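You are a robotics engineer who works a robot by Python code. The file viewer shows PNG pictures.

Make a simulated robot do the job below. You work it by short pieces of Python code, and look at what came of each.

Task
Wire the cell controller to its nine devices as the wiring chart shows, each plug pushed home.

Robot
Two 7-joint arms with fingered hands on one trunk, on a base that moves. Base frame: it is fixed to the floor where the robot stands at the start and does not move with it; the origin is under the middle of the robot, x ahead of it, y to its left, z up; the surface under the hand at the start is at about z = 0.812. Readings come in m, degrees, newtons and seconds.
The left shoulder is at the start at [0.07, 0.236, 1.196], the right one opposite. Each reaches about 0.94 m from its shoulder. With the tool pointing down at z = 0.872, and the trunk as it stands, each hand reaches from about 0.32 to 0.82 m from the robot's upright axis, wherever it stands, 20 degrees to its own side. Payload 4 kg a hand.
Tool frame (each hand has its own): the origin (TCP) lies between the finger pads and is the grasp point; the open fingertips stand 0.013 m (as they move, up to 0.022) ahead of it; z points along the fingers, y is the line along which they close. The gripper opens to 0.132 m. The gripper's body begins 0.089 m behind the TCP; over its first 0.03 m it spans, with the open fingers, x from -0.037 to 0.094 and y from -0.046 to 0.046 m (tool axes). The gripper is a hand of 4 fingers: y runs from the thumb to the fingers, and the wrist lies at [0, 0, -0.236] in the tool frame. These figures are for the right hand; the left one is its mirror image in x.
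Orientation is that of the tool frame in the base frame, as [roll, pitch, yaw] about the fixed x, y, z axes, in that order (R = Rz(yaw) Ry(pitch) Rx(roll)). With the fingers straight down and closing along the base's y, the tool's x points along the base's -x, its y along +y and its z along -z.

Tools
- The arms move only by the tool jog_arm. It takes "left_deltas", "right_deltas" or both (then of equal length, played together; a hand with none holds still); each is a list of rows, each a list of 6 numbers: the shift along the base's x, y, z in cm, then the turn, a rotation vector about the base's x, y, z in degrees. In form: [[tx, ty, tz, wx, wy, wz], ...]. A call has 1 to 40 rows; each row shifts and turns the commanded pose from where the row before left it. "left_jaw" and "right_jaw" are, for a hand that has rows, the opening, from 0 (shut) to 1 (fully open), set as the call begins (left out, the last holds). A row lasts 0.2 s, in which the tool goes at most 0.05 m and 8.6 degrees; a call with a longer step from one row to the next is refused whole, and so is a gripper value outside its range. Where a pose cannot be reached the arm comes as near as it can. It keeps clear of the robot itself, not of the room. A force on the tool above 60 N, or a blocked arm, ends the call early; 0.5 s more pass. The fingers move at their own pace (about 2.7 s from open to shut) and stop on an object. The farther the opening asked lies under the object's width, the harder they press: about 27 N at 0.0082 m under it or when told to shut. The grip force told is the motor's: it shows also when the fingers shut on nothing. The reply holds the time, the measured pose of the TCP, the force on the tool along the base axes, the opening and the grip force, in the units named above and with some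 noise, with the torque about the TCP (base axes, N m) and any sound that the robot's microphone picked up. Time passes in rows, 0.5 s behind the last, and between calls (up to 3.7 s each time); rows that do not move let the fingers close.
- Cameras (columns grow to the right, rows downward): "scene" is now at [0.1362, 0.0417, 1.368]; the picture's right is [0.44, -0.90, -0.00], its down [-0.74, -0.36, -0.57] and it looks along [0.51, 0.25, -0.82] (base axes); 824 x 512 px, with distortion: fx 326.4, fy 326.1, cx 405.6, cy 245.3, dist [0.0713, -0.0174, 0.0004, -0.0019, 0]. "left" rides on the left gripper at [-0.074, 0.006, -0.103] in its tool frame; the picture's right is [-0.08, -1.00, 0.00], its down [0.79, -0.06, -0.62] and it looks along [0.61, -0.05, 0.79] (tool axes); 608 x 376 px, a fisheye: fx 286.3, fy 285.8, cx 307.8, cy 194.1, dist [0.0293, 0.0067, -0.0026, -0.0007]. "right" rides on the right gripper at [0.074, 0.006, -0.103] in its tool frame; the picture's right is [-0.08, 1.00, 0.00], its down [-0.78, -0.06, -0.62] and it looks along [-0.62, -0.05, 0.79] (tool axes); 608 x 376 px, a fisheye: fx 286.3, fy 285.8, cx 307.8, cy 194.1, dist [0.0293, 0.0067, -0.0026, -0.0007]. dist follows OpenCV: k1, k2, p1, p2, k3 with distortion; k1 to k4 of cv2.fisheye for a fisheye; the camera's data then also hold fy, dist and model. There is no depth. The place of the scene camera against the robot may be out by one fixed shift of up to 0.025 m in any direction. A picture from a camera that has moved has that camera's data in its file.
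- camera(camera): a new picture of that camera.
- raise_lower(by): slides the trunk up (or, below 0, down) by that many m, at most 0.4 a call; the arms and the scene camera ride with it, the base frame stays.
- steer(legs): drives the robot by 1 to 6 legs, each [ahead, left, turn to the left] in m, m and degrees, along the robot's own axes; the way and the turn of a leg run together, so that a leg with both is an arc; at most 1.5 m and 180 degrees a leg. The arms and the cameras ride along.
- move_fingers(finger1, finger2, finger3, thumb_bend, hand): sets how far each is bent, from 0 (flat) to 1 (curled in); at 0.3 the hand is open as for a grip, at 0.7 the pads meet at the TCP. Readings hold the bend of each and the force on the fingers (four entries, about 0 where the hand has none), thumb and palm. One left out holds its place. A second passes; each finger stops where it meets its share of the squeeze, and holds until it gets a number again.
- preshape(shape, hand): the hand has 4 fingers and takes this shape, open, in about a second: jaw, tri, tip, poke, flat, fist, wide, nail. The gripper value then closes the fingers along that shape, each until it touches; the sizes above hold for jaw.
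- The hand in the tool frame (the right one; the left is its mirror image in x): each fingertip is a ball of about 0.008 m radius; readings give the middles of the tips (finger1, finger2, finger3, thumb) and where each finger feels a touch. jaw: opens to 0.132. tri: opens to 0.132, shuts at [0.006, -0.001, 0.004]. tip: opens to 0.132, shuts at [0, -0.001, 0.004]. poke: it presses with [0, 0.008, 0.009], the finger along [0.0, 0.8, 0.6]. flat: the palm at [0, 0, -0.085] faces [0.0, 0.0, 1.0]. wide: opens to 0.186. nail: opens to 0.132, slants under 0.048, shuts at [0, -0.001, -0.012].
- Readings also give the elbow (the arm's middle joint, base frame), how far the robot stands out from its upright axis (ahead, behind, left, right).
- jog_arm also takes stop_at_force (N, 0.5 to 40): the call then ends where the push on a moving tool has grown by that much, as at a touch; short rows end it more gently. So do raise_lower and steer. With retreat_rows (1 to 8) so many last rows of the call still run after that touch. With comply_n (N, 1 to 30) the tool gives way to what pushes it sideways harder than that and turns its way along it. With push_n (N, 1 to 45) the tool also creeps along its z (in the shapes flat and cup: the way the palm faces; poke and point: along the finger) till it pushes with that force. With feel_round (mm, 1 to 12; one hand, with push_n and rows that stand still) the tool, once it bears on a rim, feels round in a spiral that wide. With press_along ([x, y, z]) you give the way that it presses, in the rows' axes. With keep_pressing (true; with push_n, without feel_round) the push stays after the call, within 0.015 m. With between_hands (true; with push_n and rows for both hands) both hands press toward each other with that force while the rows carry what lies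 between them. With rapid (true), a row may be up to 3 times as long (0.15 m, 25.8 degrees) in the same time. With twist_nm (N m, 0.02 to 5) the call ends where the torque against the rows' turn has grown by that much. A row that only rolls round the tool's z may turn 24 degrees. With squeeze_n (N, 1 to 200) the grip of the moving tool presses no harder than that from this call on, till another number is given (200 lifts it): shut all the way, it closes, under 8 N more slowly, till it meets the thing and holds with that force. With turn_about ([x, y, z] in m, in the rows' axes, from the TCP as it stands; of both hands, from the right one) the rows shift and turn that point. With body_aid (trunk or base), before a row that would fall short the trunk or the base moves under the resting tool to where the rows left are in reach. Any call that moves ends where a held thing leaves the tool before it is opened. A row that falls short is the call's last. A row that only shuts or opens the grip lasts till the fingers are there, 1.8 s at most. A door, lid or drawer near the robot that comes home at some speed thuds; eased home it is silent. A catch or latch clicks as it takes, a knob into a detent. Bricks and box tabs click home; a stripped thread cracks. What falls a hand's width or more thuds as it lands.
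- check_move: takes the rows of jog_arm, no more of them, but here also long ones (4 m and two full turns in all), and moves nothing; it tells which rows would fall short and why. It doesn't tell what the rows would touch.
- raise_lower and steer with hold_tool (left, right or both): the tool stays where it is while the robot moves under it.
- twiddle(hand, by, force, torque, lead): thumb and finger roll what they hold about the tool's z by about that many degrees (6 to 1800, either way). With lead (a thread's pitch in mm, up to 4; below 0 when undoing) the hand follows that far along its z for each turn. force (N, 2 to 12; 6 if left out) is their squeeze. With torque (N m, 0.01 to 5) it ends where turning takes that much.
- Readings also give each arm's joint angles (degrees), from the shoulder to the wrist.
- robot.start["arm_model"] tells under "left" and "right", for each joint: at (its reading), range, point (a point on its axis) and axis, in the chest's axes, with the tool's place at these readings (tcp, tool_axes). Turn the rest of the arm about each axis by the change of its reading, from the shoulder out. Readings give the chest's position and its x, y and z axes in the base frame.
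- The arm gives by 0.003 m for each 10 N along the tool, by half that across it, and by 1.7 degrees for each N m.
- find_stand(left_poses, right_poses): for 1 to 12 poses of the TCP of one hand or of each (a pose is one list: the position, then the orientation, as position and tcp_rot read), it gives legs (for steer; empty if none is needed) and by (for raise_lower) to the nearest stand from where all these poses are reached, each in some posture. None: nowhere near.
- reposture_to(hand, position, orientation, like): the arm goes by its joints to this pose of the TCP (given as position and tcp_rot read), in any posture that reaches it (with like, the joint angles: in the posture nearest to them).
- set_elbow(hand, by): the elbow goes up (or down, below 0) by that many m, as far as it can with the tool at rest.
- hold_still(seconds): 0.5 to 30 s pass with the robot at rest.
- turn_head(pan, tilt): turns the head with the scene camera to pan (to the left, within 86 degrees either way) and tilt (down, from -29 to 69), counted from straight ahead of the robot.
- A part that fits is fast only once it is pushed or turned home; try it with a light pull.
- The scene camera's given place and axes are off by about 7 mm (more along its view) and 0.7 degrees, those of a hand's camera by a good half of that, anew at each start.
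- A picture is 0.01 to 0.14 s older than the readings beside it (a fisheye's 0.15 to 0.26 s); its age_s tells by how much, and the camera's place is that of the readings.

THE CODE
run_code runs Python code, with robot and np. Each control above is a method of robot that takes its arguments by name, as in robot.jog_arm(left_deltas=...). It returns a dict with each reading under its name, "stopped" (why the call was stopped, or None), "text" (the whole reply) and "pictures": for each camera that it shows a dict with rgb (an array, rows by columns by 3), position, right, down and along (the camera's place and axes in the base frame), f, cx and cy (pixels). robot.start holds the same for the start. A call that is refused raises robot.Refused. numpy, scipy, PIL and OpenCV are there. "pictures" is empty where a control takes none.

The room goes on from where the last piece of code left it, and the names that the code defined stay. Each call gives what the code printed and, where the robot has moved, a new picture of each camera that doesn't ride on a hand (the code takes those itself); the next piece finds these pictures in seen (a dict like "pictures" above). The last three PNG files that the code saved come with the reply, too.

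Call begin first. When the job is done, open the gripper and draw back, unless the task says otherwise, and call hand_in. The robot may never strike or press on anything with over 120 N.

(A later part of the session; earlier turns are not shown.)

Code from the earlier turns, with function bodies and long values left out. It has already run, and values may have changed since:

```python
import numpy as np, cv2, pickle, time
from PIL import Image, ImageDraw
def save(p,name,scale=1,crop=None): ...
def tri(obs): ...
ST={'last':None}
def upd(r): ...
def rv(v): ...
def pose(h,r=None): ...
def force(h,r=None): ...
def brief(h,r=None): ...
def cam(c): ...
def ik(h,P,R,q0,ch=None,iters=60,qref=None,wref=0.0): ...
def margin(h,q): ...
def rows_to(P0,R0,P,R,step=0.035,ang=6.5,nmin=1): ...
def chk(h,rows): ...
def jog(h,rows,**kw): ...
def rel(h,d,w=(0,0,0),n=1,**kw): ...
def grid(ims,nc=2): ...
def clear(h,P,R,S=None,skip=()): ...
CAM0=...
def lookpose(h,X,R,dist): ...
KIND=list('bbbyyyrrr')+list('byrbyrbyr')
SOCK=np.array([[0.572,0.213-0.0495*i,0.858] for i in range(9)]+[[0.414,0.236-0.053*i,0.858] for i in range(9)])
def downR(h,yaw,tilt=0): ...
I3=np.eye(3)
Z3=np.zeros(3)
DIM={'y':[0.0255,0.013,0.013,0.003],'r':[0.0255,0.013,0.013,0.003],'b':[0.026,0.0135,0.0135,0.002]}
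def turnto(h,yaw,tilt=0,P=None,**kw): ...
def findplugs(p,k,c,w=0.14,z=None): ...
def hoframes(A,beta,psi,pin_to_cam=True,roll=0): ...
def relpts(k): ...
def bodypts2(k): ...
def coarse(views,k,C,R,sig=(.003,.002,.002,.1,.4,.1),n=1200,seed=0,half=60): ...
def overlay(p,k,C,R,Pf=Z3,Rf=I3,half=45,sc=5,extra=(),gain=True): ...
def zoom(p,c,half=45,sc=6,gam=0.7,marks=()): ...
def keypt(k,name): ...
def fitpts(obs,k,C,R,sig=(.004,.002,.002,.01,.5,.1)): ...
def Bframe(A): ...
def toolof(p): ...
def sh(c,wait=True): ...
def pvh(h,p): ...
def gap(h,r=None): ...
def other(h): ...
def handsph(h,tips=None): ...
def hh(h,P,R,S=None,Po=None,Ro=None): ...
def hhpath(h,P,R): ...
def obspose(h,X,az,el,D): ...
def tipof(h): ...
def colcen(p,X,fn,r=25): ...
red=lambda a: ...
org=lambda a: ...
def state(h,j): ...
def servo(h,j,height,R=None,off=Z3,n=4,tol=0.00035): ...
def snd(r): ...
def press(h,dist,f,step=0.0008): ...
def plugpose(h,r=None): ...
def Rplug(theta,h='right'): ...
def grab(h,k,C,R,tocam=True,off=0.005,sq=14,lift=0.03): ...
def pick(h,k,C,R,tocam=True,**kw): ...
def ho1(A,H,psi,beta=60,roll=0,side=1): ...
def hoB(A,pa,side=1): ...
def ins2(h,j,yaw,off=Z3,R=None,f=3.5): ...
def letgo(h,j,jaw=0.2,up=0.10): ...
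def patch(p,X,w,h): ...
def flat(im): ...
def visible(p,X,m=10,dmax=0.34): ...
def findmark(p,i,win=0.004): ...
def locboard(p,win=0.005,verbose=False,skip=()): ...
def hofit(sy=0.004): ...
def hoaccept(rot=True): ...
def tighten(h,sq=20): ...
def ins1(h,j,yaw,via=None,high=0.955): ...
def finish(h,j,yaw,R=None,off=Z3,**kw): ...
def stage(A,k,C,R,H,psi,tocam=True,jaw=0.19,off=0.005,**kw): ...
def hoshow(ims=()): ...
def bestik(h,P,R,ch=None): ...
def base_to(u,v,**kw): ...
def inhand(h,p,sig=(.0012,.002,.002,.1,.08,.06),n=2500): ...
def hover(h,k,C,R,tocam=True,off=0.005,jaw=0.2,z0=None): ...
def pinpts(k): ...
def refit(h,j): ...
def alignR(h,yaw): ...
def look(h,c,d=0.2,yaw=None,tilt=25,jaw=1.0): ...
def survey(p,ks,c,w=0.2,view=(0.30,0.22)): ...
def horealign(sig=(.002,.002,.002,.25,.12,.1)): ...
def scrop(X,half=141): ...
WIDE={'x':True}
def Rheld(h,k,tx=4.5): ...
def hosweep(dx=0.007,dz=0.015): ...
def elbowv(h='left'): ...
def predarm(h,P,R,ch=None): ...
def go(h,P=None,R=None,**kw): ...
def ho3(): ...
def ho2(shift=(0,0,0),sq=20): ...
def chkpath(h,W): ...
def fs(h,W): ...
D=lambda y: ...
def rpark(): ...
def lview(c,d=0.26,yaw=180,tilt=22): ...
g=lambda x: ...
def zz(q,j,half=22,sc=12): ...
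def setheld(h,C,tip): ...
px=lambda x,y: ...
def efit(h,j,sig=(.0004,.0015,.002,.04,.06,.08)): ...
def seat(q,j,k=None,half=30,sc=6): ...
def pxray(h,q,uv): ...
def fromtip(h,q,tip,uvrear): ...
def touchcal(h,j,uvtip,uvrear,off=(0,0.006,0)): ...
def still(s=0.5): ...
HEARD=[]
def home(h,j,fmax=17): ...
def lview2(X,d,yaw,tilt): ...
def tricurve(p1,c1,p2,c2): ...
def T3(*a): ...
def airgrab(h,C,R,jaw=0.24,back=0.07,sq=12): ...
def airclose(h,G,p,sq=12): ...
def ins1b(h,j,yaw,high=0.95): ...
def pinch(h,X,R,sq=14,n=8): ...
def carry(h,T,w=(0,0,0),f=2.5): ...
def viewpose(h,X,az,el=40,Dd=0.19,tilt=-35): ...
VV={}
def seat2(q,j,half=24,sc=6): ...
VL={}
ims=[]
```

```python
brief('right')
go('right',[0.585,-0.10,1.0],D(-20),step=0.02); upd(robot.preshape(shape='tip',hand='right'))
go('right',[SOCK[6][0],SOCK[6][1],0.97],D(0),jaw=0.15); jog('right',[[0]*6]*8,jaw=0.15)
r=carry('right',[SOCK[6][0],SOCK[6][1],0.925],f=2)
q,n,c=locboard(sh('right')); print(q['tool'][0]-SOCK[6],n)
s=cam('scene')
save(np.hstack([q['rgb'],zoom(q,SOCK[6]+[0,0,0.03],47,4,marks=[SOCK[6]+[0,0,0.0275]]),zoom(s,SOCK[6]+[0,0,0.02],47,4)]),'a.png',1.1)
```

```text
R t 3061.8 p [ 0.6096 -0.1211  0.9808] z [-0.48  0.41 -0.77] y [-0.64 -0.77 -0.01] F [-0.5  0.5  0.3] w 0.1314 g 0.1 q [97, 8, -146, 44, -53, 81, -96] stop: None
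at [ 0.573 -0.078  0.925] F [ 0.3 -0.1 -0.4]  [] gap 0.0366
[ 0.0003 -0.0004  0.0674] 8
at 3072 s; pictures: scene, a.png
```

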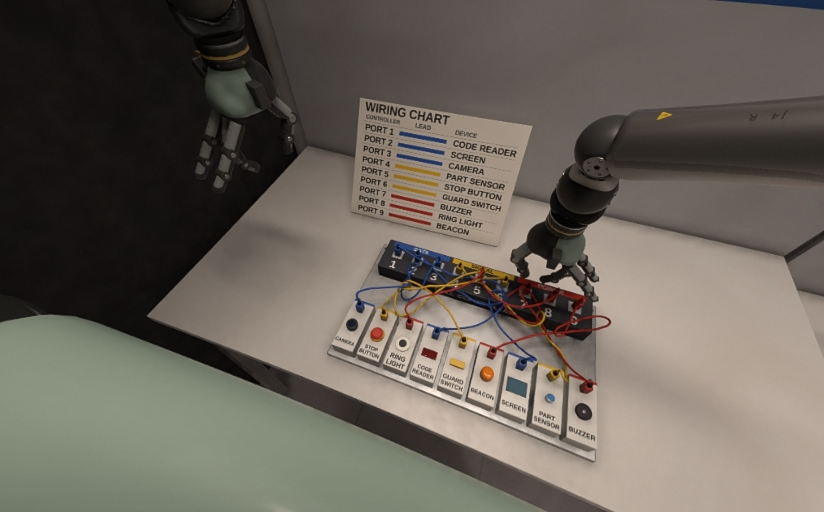

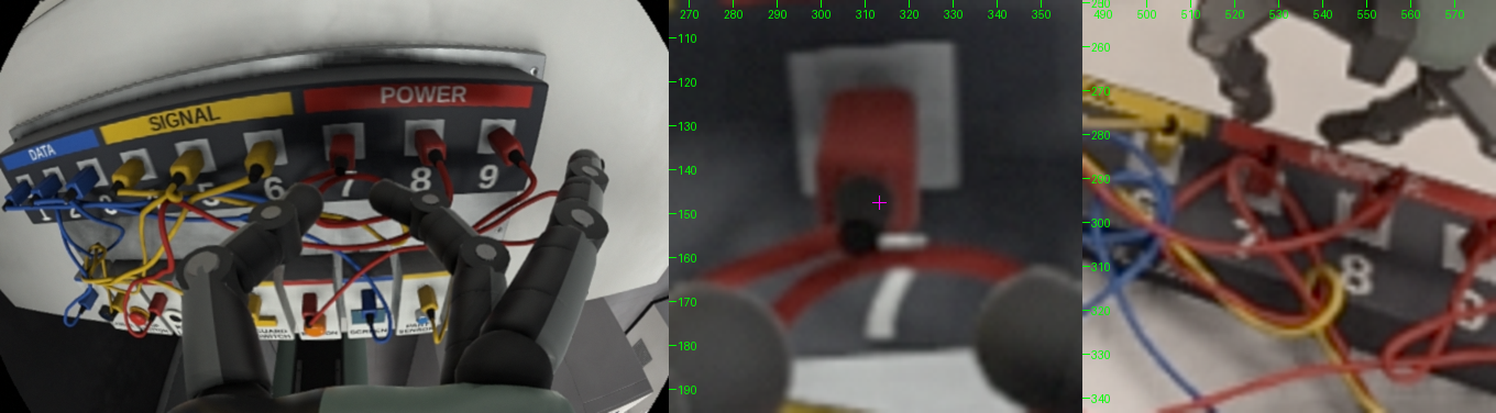

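```python
q0=q
dP=(SOCK[6]-q['tool'][0])*[1,1,0]+[0,0.0008,0]
rel('right',dP,[0,0,-25],n=6); jog('right',[[0]*6]*3,jaw=0.15)
q,n,c=locboard(sh('right')); T=SOCK[6]+[0,0.0008,0.0225]; d=T-q['tool'][0]
r=rel('right',d*[1,1,0],n=1); r=rel('right',d*[0,0,1],n=12,stop_at_force=2); q,n,c=locboard(sh('right')); print(r['stopped'],(q['tool'][0]-SOCK[6])*1000,force('right').round(1),ST['last']['right_finger forces'])
s=cam('scene')
save(np.hstack([q['rgb'],zoom(q,SOCK[6]+[0,0,0.02],47,4,marks=[SOCK[6]+[0,0,0.0275]]),zoom(s,SOCK[6]+[0,0,0.02],47,4)]),'a.png',1.1)
```

```text
stopped in row 12 (right hand): the force on the tool changed by as much as was asked; the commanded pose now lies on the row's line, as far along as the tool got [-0.3912  1.0093 25.2266] [-0.5  0.4  1.5] [0.0, 0.0, 0.0, 0.0, 0.1, 0.0]
at 3079 s; pictures: scene, a.png
```

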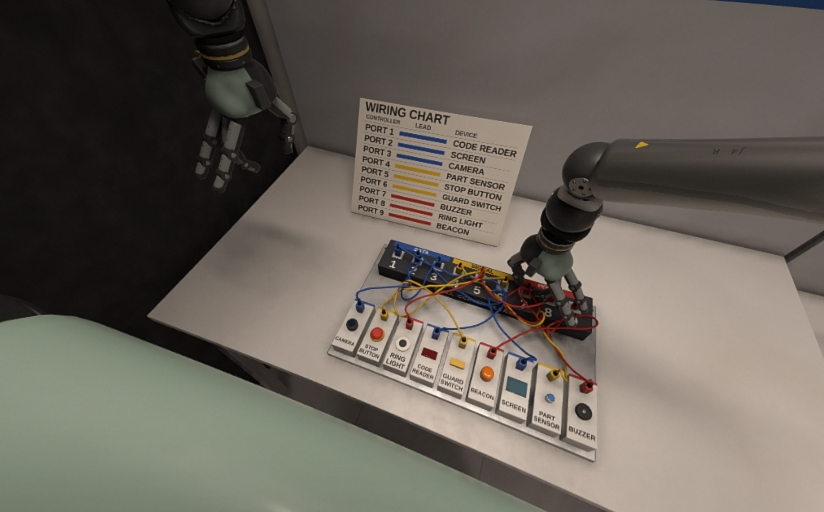

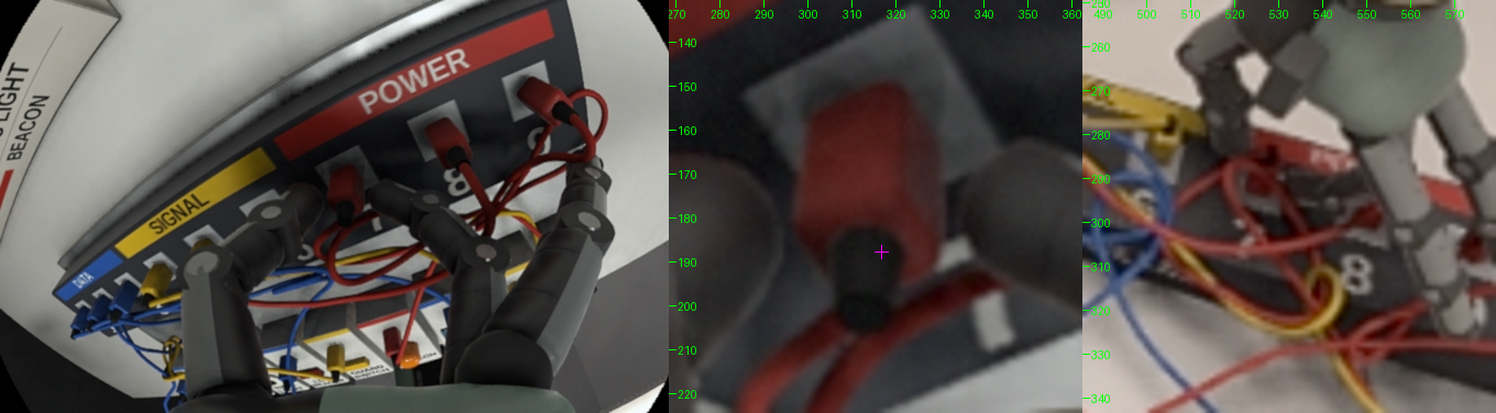

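```python
qb=q
r=jog('right',[[0]*6]*10,jaw=0.01,squeeze_n=20); print(gap('right'),r['right_finger forces'],force('right').round(1),snd(r))
def topz(q,j):
    k=KIND[j]; C0=SOCK[j]+[0,0,DIM[k][0]/2]; R0=np.array([[0,0,-1.],[0,1,0],[1,0,0]]).T
    C1,R1=coarse([(q,Z3,I3)],k,C0,R0,sig=(.0003,.0003,.003,.4,.02,.02),n=1500,half=40); return round((C1[2]-C0[2])*1000,2)
del HEARD[:]; Q=[]
for i in range(8):
    q,n,c=locboard(sh('right')); F=force('right'); Q.append(q); print(i,((q['tool'][0]-SOCK[6])*1000).round(1),F.round(1),topz(q,6),HEARD)
    if F[2]>17: break
    lat=np.clip(F*0.00012,-0.0004,0.0004)*[1,1,0]*(np.linalg.norm(F[:2])>1.5)
    r=rel('right',lat+[0,0,-0.002],n=3); HEARD.extend(snd(r))
save(np.hstack([zoom(x,SOCK[6]+[0,0,0.012],31,8,marks=[SOCK[6]]) for x in (qb,Q[0],Q[-1])]),'a.png',1.0)
```

```text
0.026320714276022224 [0.0, 16.2, 0.0, 0.0, 15.6, 0.0] [-1.2 -0.2  0.3] []
0 [-0.   0.1 24.8] [-1.5 -1.7  0.1] 1.17 []
1 [ 0.3  0.1 24.4] [-1.5 -1.3  4. ] 1.06 []
2 [ 0.3 -0.1 24.1] [-1.  -0.9  6. ] 0.86 []
3 [ 0.4 -0.1 23.5] [-1.1 -0.4  9.5] 0.63 []
4 [ 0.3  0.2 22.8] [-2.4 -1.9 11.7] 0.45 []
5 [ 0.4  0.1 22.1] [-2.8 -2.  16.8] 0.43 []
6 [ 0.1  0.1 21.4] [-2.7 -1.2 19.8] 0.55 []
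at 3090 s; pictures: scene, a.png
```

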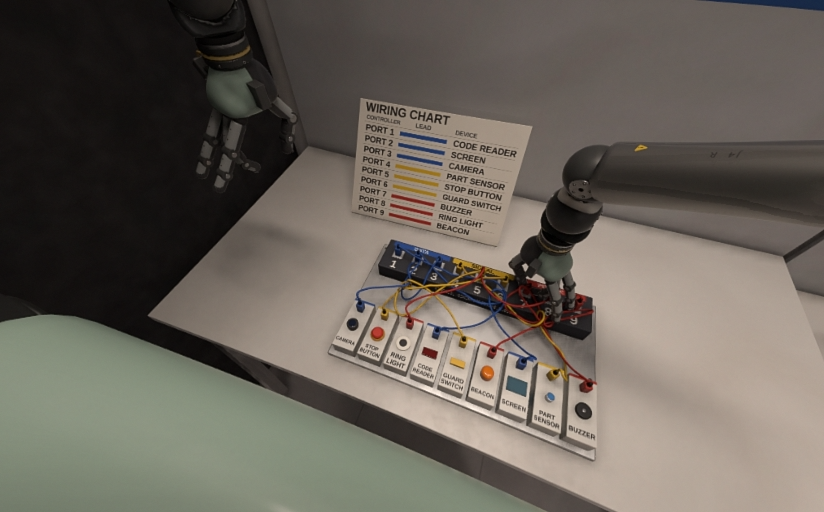

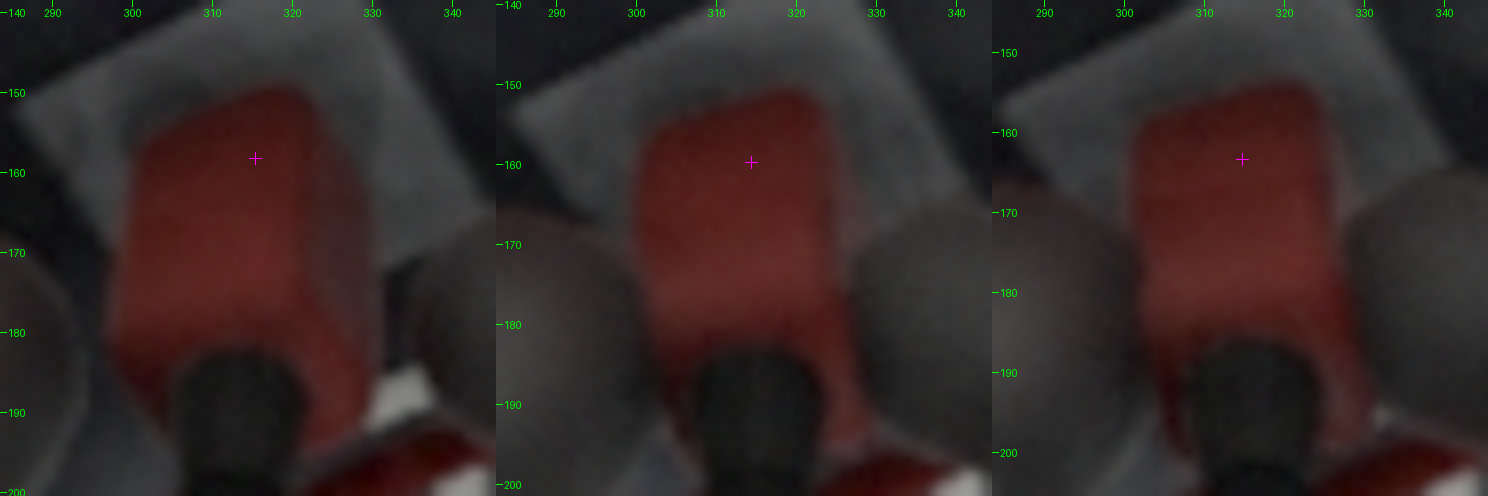

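```python
F=force('right'); rel('right',[0,0,max(0,F[2]-2)*0.00055],n=3); print(force('right',still(0.5)).round(1))
r=jog('right',[[0]*6]*5,jaw=0.16); print(snd(r))
P=pose('right')[0]; r=carry('right',P+[0,0,0.03],f=2); s1=cam('scene'); p1=sh('right')
if not r['stopped']: r=carry('right',P+[0,0,0.10],f=2)
p2=sh('right')
save(np.hstack([p1['rgb'],p2['rgb'],zoom(s1,(560,305),47,4)]),'a.png',0.95)
```

```text
[ 1.1 -1.2  1.3]
[]
at [ 0.571 -0.08   0.911] F [ 0.6  0.7 -0.7]  [] gap 0.04
at [ 0.571 -0.08   0.981] F [0.4 0.2 0. ]  [] gap 0.04
at 3099 s; pictures: scene, a.png
```

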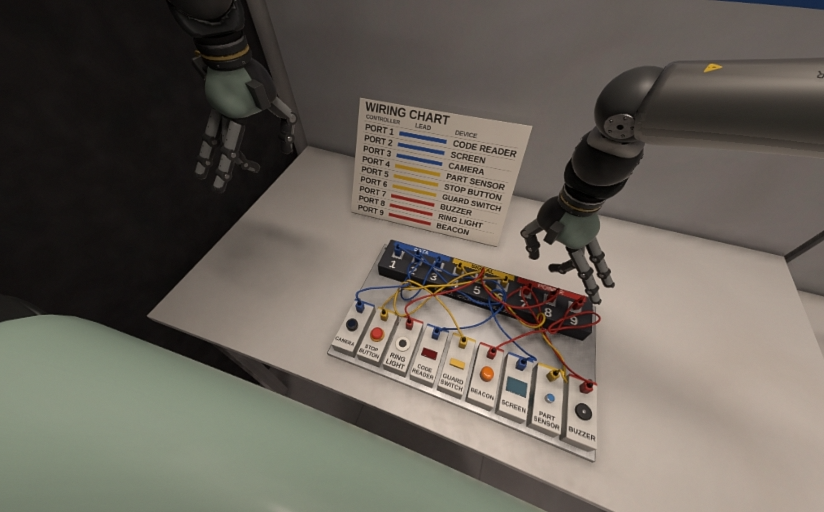

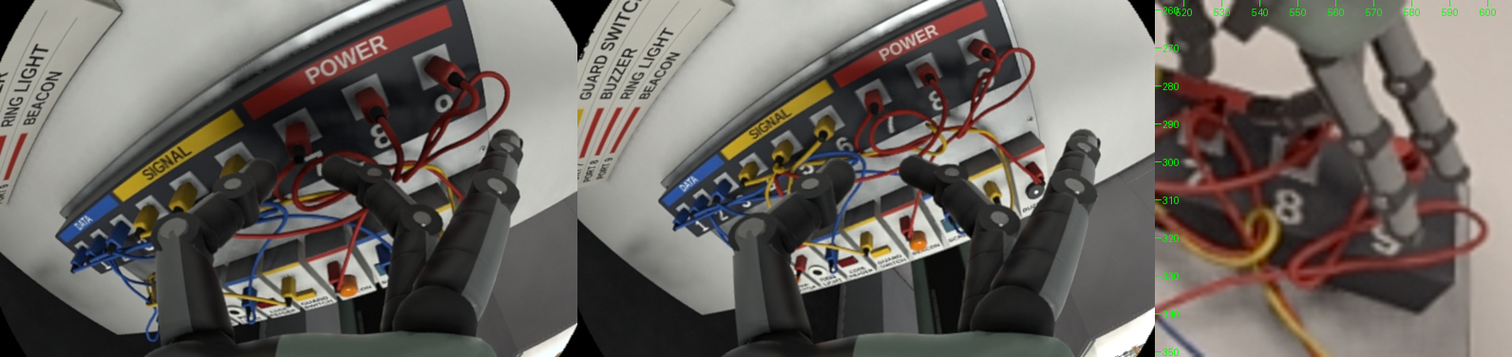

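```python
go('right',[0.58,-0.12,1.0],step=0.02); upd(robot.preshape(shape='jaw',hand='right'))
P,R=viewpose('right',(SOCK[6]+SOCK[7])/2+[0,0,0.008],-50,29,0.21,-42)
go('right',P+[0,0,0.05],R,step=0.02); r=carry('right',P,f=2); qa=locboard(sh('right'))[0]; carry('right',P+[0,0,0.06],f=2)
for j in (5,6,7,8): print(j,seat2(qa,j)[1].round(1))
go('right',[0.50,-0.15,1.02],D(-60)); turnto('right',-150,0,[0.42,-0.15,1.0])
for j,az in ((16,-150),(13,-150),(10,-150)):
    P,R=viewpose('right',SOCK[j]+[0,0,0.008],az,42,0.20); print(j,P.round(3),clear('right',P,R))
    try:
        assert hhpath('right',P+[0,0,0.04],R)>0.02
        go('right',P+[0,0,0.05],R,step=0.02); r=carry('right',P+[0,0,0.005],f=2)
        q,n,c=locboard(sh('right')); VV[j]=q; print('marks',n,(c*1000).round(1))
        carry('right',P+[0,0,0.05],f=2)
    except RuntimeError as ex: print(str(ex)[:300])
ims=[]
for j in range(9,18):
    if 3*(j//3)+1 in VV:
        im,d=seat2(VV[3*(j//3)+1],j); ims.append(im); print(j,d.round(1))
ims.append(seat2(qa,6)[0])
save(grid(ims,5),'a.png',1.0)
```

```text
at [ 0.615 -0.148  0.941] F [ 0.6 -0.   0.2]  [] gap 0.1495
at [ 0.612 -0.144  1.   ] F [-0.8  1.2 -0.5]  [] gap 0.1495
5 [-0.4 -0.3  2. ]
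6 [-0.3 -0.2  1.7]
7 [0.  0.  1.6]
8 [ 0.1 -0.   1.2]
16 [ 0.388 -0.167  0.949] (0.0486, 'knobs', [0.023, 0.074, 0.005])
unreachable: (7 rows) right hand would fall short: row 4, 5, 6, 7 (row 4: joint 4 at its end (1 is at the shoulder); short by 0.005 m and 4.0 degrees; the last pose is in reach with the trunk moved by 0.1 m; with body_aid the robot looks for a place from which the rows are in reach)
13 [0.389 0.001 0.949] (0.0484, 'knobs', [0.023, 0.074, 0.005])
fell short [-0.01    0.0462 -0.0012] [ 5.3594 -9.1457  0.249 ]
10 [0.389 0.169 0.949] (0.0483, 'knobs', [0.023, 0.074, 0.005])
at [0.386 0.169 0.955] F [-0.1 -0.5 -0.7]  [] gap 0.1495
marks 1 [ 0.3  0.7  0.5 -0.3  0.3 -0.2]
at [0.391 0.169 1.   ] F [ 1.4  0.2 -0.6]  [] gap 0.1495
9 [ 0.4 -0.3  2.2]
10 [ 0.1 -0.3  1.4]
11 [ 0.1 -0.1  1.5]
at 3128 s; pictures: scene, a.png
```

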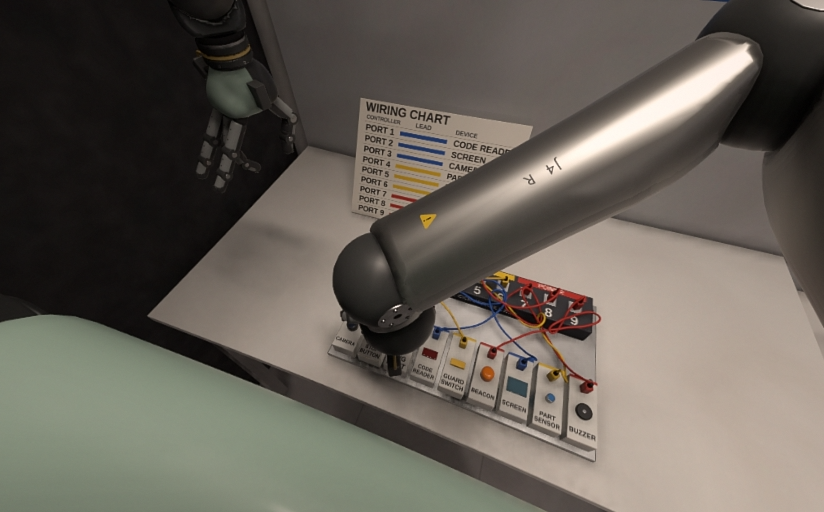

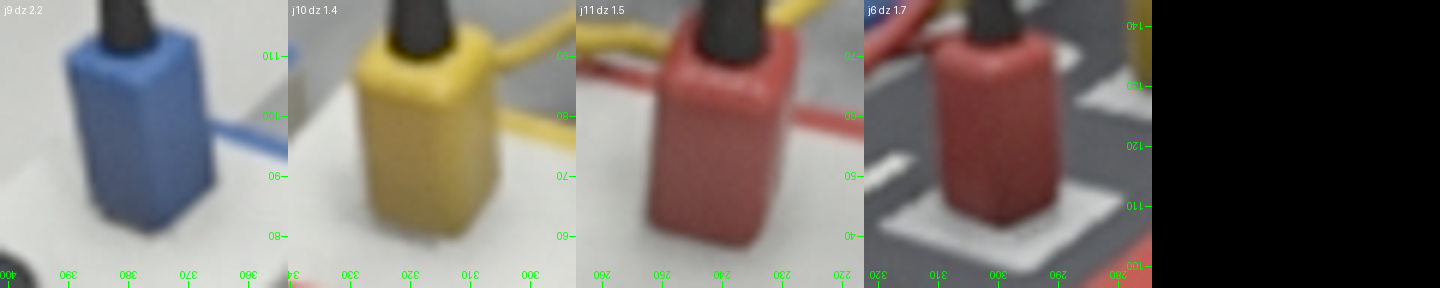

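```python
def tryview(h,j,azs,el=42,Dd=0.20,tilt=-30):
    for az in azs:
        P,R=viewpose(h,SOCK[j]+[0,0,0.008],az,el,Dd,tilt); P[2]=max(P[2],0.955)
        P0,R0=pose(h); rows=rows_to(P0,R0,P+[0,0,0.03],R,0.03,6.0)+rows_to(P+[0,0,0.03],R,P,R,0.03,6.0)
        q_,e=ik(h,P,R,ST['last'][h+'_joint angles'])
        ok='every row is in reach' in chk(h,rows)['text'] and margin(h,q_).min()>3
        print(j,az,ok,P.round(3),q_.round())
        if ok:
            go(h,P+[0,0,0.03],R,step=0.02); carry(h,P,f=2); q,n,c=locboard(sh(h)); print('marks',n,(c*1000).round(1)); carry(h,P+[0,0,0.03],f=2); return q
for j in (13,16):
    q=tryview('right',j,(-120,-110,-100,-85,-70,-55))
    if q is not None: VV[j]=q
ims=[]
for j in range(12,18):
    if 3*(j//3)+1 in VV:
        im,d=seat2(VV[3*(j//3)+1],j); ims.append(im); print(j,d.round(1))
save(grid(ims,3),'a.png',1.0); save(np.hstack([VV[j]['rgb'] for j in (10,13,16) if j in VV]),'b.png',0.85)
```

```text
13 -120 True [ 0.4   -0.011  0.955] [ 101.   37. -125.  137.  -35.  -29.   24.]
at [ 0.399 -0.012  0.953] F [ 0.4 -0.3 -0.1]  [] gap 0.1495
marks 6 [ 1.   1.   0.7 -1.   1.2  0.3]
at [ 0.402 -0.012  0.987] F [ 0.1  0.1 -0.1]  [] gap 0.1495
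16 -120 True [ 0.399 -0.179  0.955] [ 108.   76. -134.  139.  -38.  -13.  -10.]
at [ 0.399 -0.176  0.953] F [-0.3 -0.5 -0.2]  [] gap 0.1495
marks 2 [ 0.9  2.   0.2 -0.8 -0.1  0.7]
at [ 0.399 -0.179  0.986] F [-0.1 -0.5 -0.5]  [] gap 0.1495
12 [ 0.6 -0.3  2. ]
13 [ 0.1 -0.   2.2]
14 [ 0.3 -0.2  0.9]
15 [ 0.4 -0.1  1.9]
16 [-0.   0.1  1.2]
17 [ 0.1 -0.1  1.5]
at 3142 s; pictures: scene, a.png, b.png
```

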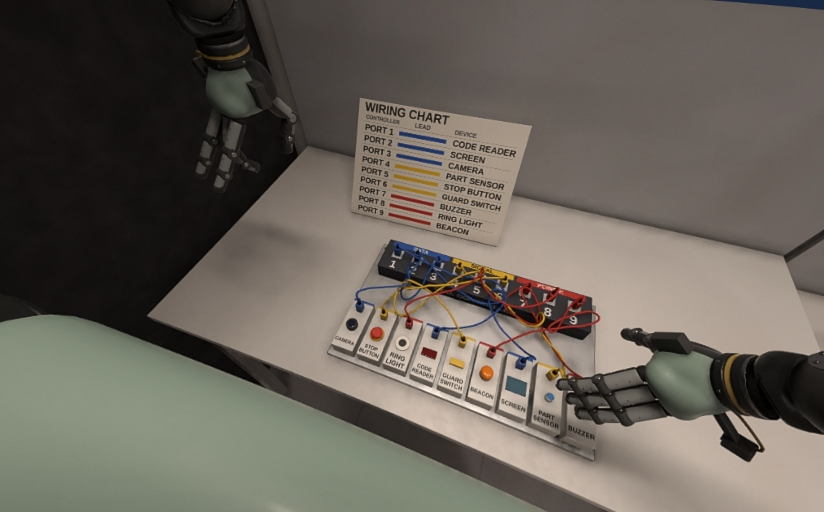

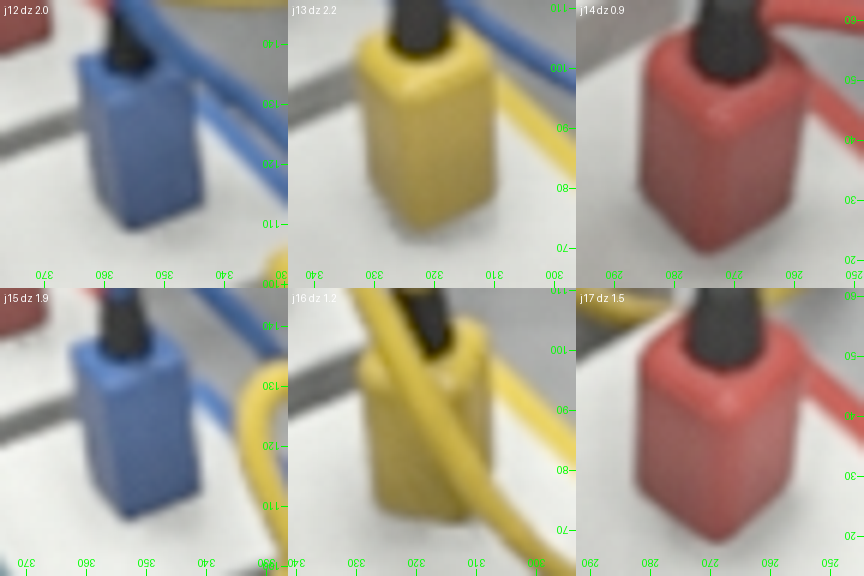

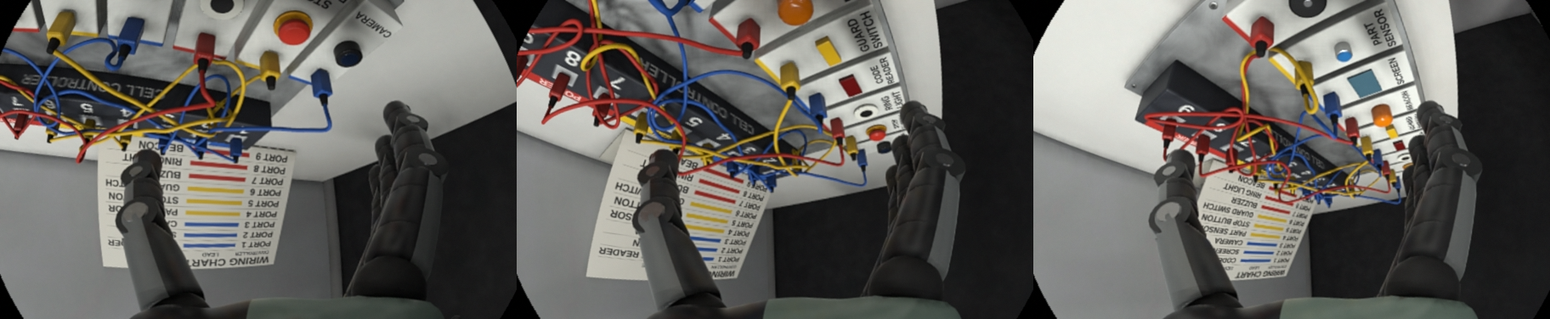

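```python
go('right',[0.44,-0.12,1.0],D(-150),step=0.02)
TV=[]
for X,az in (([0.49,-0.10,0.87],180),([0.50,0.02,0.87],180),([0.50,0.14,0.87],180)):
    R=downR('right',az,15); P=lookpose('right',X,R,0.215); P[2]=max(P[2],0.97); print(P.round(3))
    try:
        assert hhpath('right',P,R)>0.02
        go('right',P,R,step=0.02); TV.append(locboard(sh('right'))[0])
    except RuntimeError as ex: print(str(ex)[:200])
for i,v in enumerate(TV): save(g(v['rgb'][::-1,::-1].copy()) if callable(g) else v['rgb'][::-1,::-1].copy(),'t%d.png'%i,2.2)
```

```text
[ 0.451 -0.096  0.97 ]
[0.461 0.024 0.97 ]
[0.461 0.144 0.97 ]
at 3152 s; pictures: scene, t0.png, t1.png, t2.png
```

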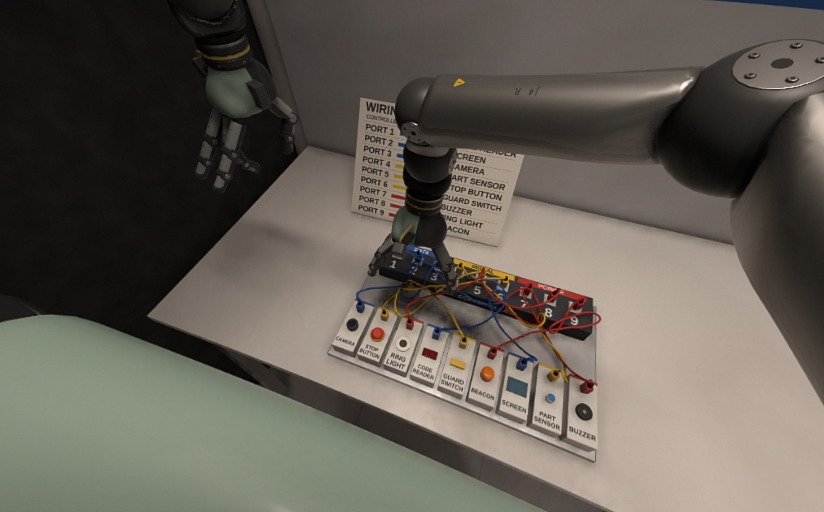

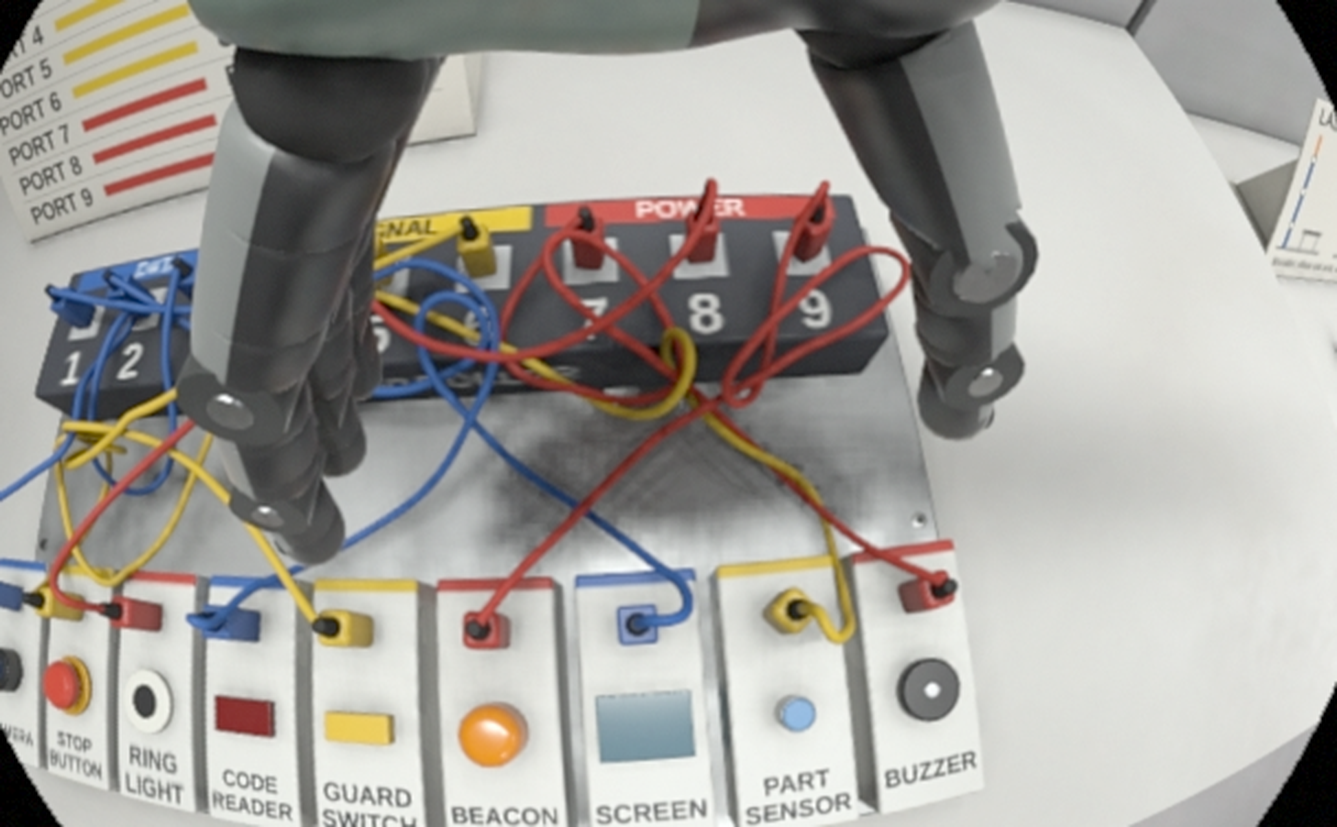

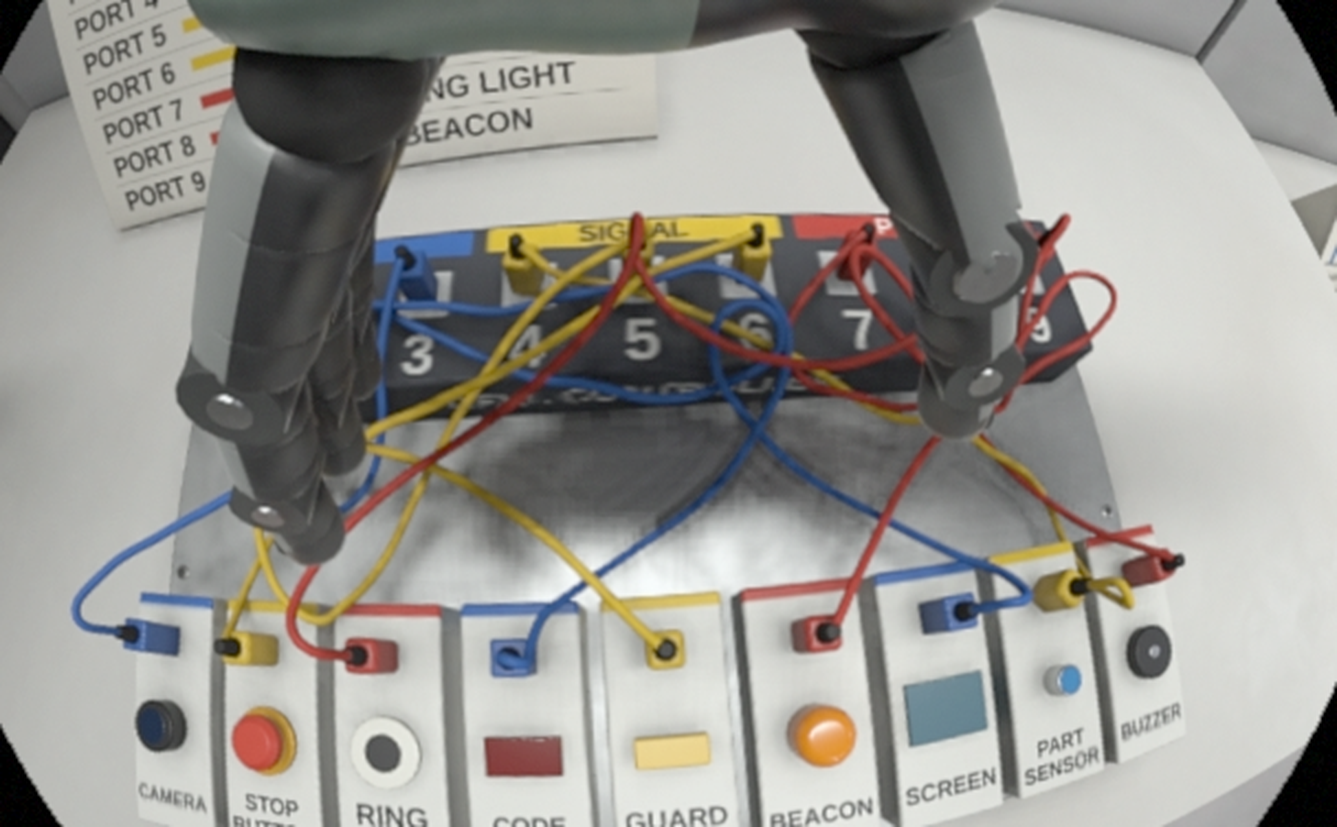

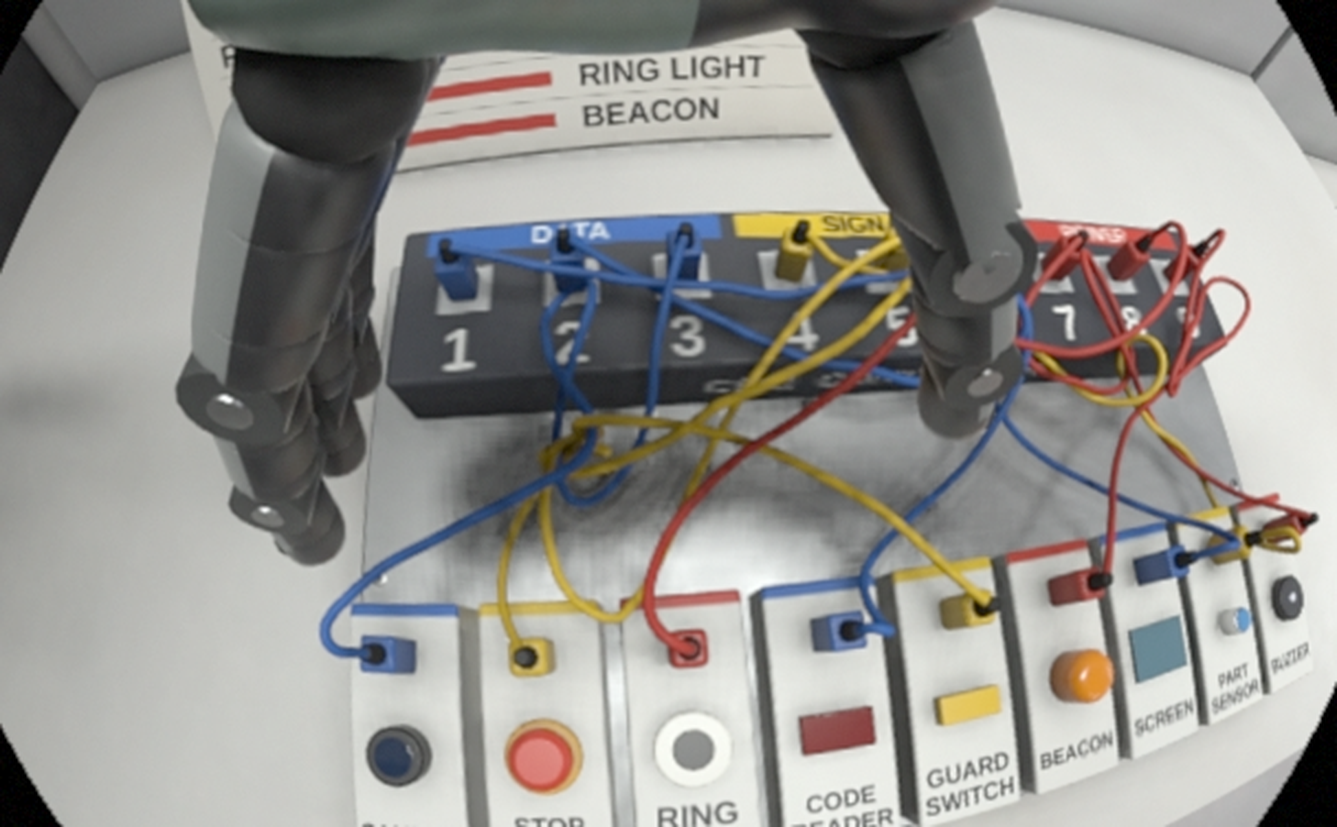

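```python
uvK=(np.array([1337,827])-np.array([570,450]))/2.2
uvK0=(np.array([1337,827])-np.array([85,445]))/2.2
K,res=tri([(TV[2],uvK),(TV[0],uvK0)]); print(K,res)
KV=[]
for az,tilt in ((180,10),(-120,-5),(-60,-5)):
    R=downR('right',az,tilt); P=lookpose('right',K,R,0.17); 
    if P[2]<0.955: P=lookpose('right',K,R,0.17+(0.955-P[2])/(-(R@CAM0['right'][1])[2]))
    print(P.round(3))
    try:
        assert hhpath('right',P,R)>0.02
        go('right',P+[0,0,0.015],R,step=0.02); carry('right',P,f=2); KV.append(locboard(sh('right'))[0]); carry('right',P+[0,0,0.02],f=2)
    except RuntimeError as ex: print(str(ex)[:200])
save(np.hstack([zoom(v,K,52,5) for v in KV]),'a.png',1.0)
```

```text
[0.487  0.171  0.8777] [array([0., 1.]), array([ 0. , -0.8])]
[0.44  0.176 0.955]
at [0.441 0.174 0.956] F [0.6 0.3 0.1]  [] gap 0.1495
at [0.44  0.175 0.974] F [-0.6 -0.1  0.6]  [] gap 0.1495
[0.443 0.105 0.955]
at [0.444 0.106 0.954] F [ 0.3  0.4 -0.5]  [] gap 0.1495
at [0.442 0.103 0.974] F [-0.1  0.5 -0.8]  [] gap 0.1495
[0.522 0.1   0.955]
at [0.52  0.098 0.953] F [ 0.4  0.1 -0.2]  [] gap 0.1495
at [0.523 0.1   0.977] F [-0.5  0.3  0.1]  [] gap 0.1495
at 3168 s; pictures: scene, a.png
```

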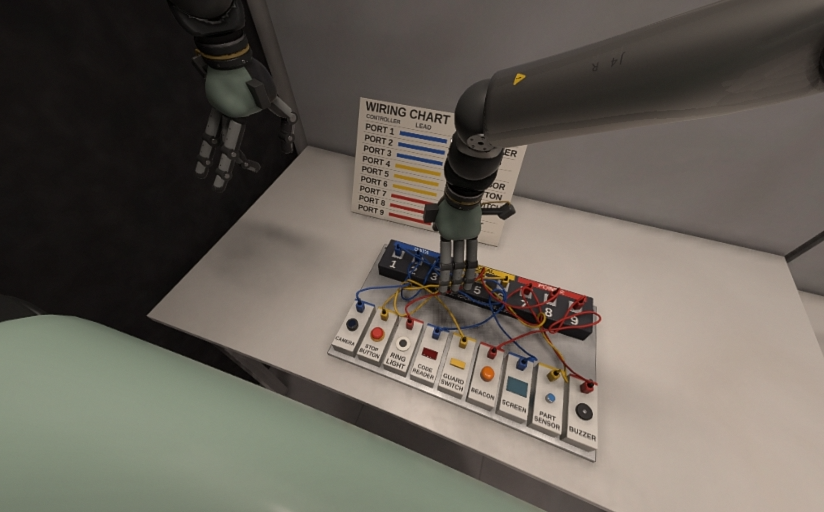

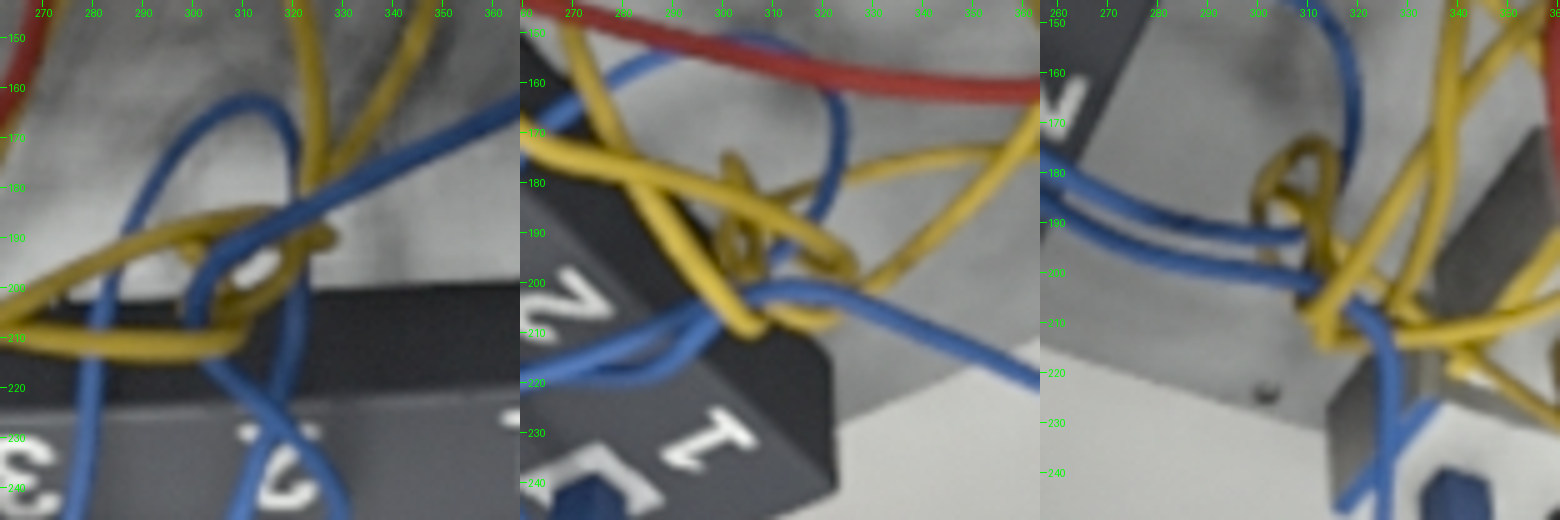

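```python
def kview(h,az,el,Dd,tilt,zmin=0.94):
    P,R=viewpose(h,K,az,el,Dd,tilt)
    if P[2]<zmin: print('low',P.round(3)); return
    try:
        assert hhpath(h,P+[0,0,0.03],R)>0.02
        go(h,P+[0,0,0.03],R,step=0.025); r=carry(h,P,f=2); q,n,c=locboard(sh(h)); print(h,az,'marks',n); KV.append(q); carry(h,P+[0,0,0.03],f=2)
    except RuntimeError as ex: print(h,az,str(ex)[:160])
kview('right',-90,35,0.17,-35,0.92)
kview('right',-150,38,0.17,-35,0.92)
go('right',[0.47,0.0,1.03],D(-120)); go('right',[0.47,-0.22,1.06],D(-90))
upd(robot.preshape(shape='jaw',hand='left'))
go('left',[0.49,0.28,1.03],downR('left',90))
kview('left',90,33,0.17,-35,0.92)
kview('left',50,38,0.17,-30,0.92)
kview('left',130,35,0.17,-35,0.92)
kview('left',90,65,0.175,5,0.92)
save(grid([zoom(v,K,52,4) for v in KV[3:]],3),'a.png',1.1)
```

```text
at [0.491 0.152 0.932] F [ 0.  -0.4 -0.1]  [] gap 0.1495
right -90 marks 3
at [0.494 0.153 0.962] F [-0.1  0.7  0.9]  [] gap 0.1495
at [0.477 0.158 0.941] F [ 0.7 -0.6 -0.4]  [] gap 0.1495
right -150 marks 3
at [0.478 0.159 0.968] F [-0.2 -0.5 -0.5]  [] gap 0.1495
at [0.494 0.193 0.929] F [ 0.2 -1.1 -0.4]  [] gap 0.1484
left 90 marks 2
at [0.494 0.192 0.958] F [ 0.7 -0.7 -0.1]  [] gap 0.1484
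at [0.503 0.181 0.93 ] F [ 0.4  0.2 -0.1]  [] gap 0.1484
left 50 marks 1
at [0.503 0.181 0.96 ] F [-0.8 -0.3  0. ]  [] gap 0.1484
at [0.48  0.189 0.934] F [ 0.4 -0.5  0.2]  [] gap 0.1484
left 130 marks 3
at [0.478 0.19  0.963] F [ 0.5 -0.3 -0.5]  [] gap 0.1484
at [0.493 0.182 0.926] F [-0.3 -0.7  0.4]  [] gap 0.1484
left 90 marks 3
at [0.494 0.18  0.958] F [ 0.2  0.3 -0.2]  [] gap 0.1484
at 3216 s; pictures: scene, a.png
```

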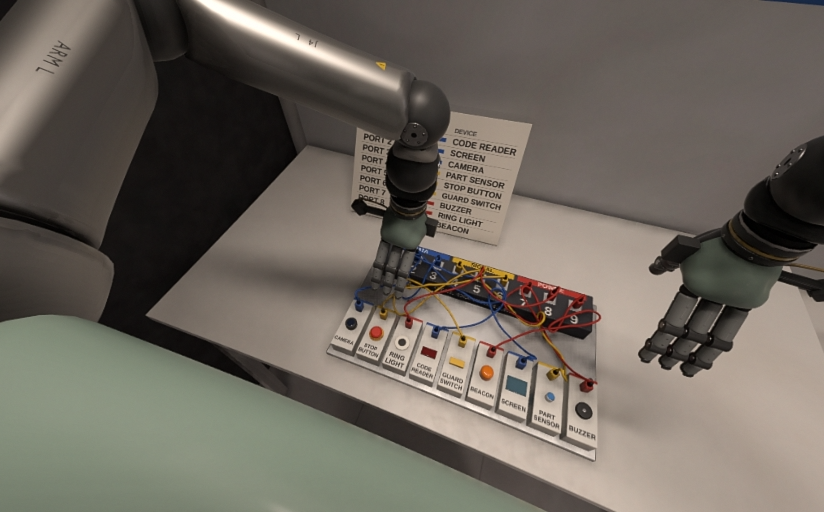

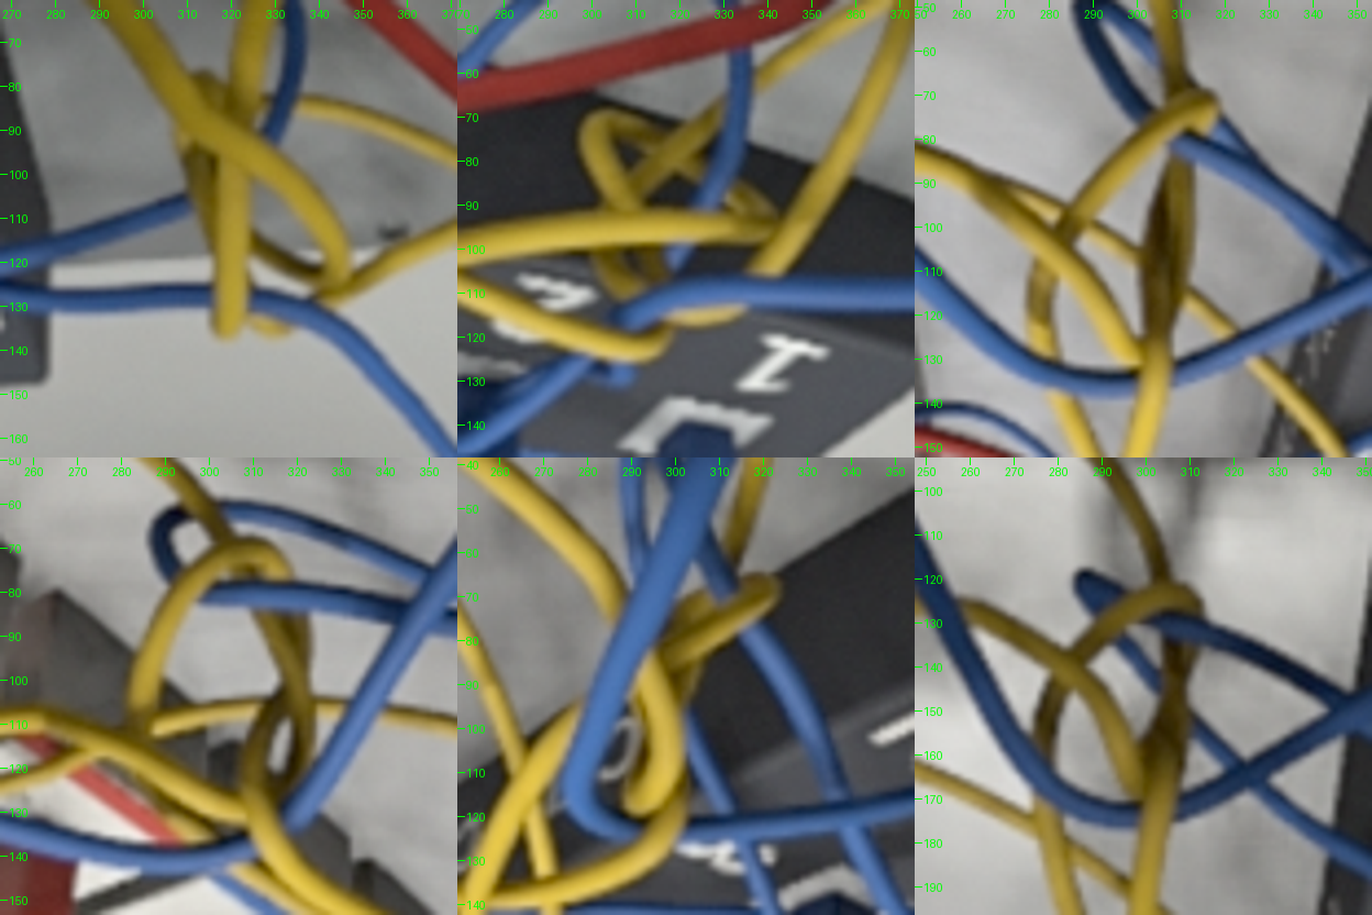

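```python
go('left',[0.48,0.22,1.05],downR('left',90),step=0.02); go('left',[0.42,0.42,1.10],downR('left',90),jaw=1.0)
go('right',[0.43,-0.34,1.10],D(-90),jaw=1.0)
r=still(3.0); print(snd(r)); brief('left'); brief('right')
s=cam('scene'); save(g(s['rgb']),'a.png',3.0,crop=(300,80,650,470))
```

```text
[]
L t 3226.0 p [0.4201 0.4197 1.0992] z [-0. -0. -1.] y [-1.  0. -0.] F [-0.   0.   0.1] w 0.131 g 0.1 q [151, 69, -143, 123, -84, 18, -44] stop: None
R t 3226.0 p [ 0.4296 -0.3398  1.0988] z [-0.  0. -1.] y [-1. -0.  0.] F [ 0.1 -0.   0. ] w 0.1312 g 0.1 q [142, 66, -133, 124, -84, 19, -38] stop: None
at 3226 s; pictures: scene, a.png
```

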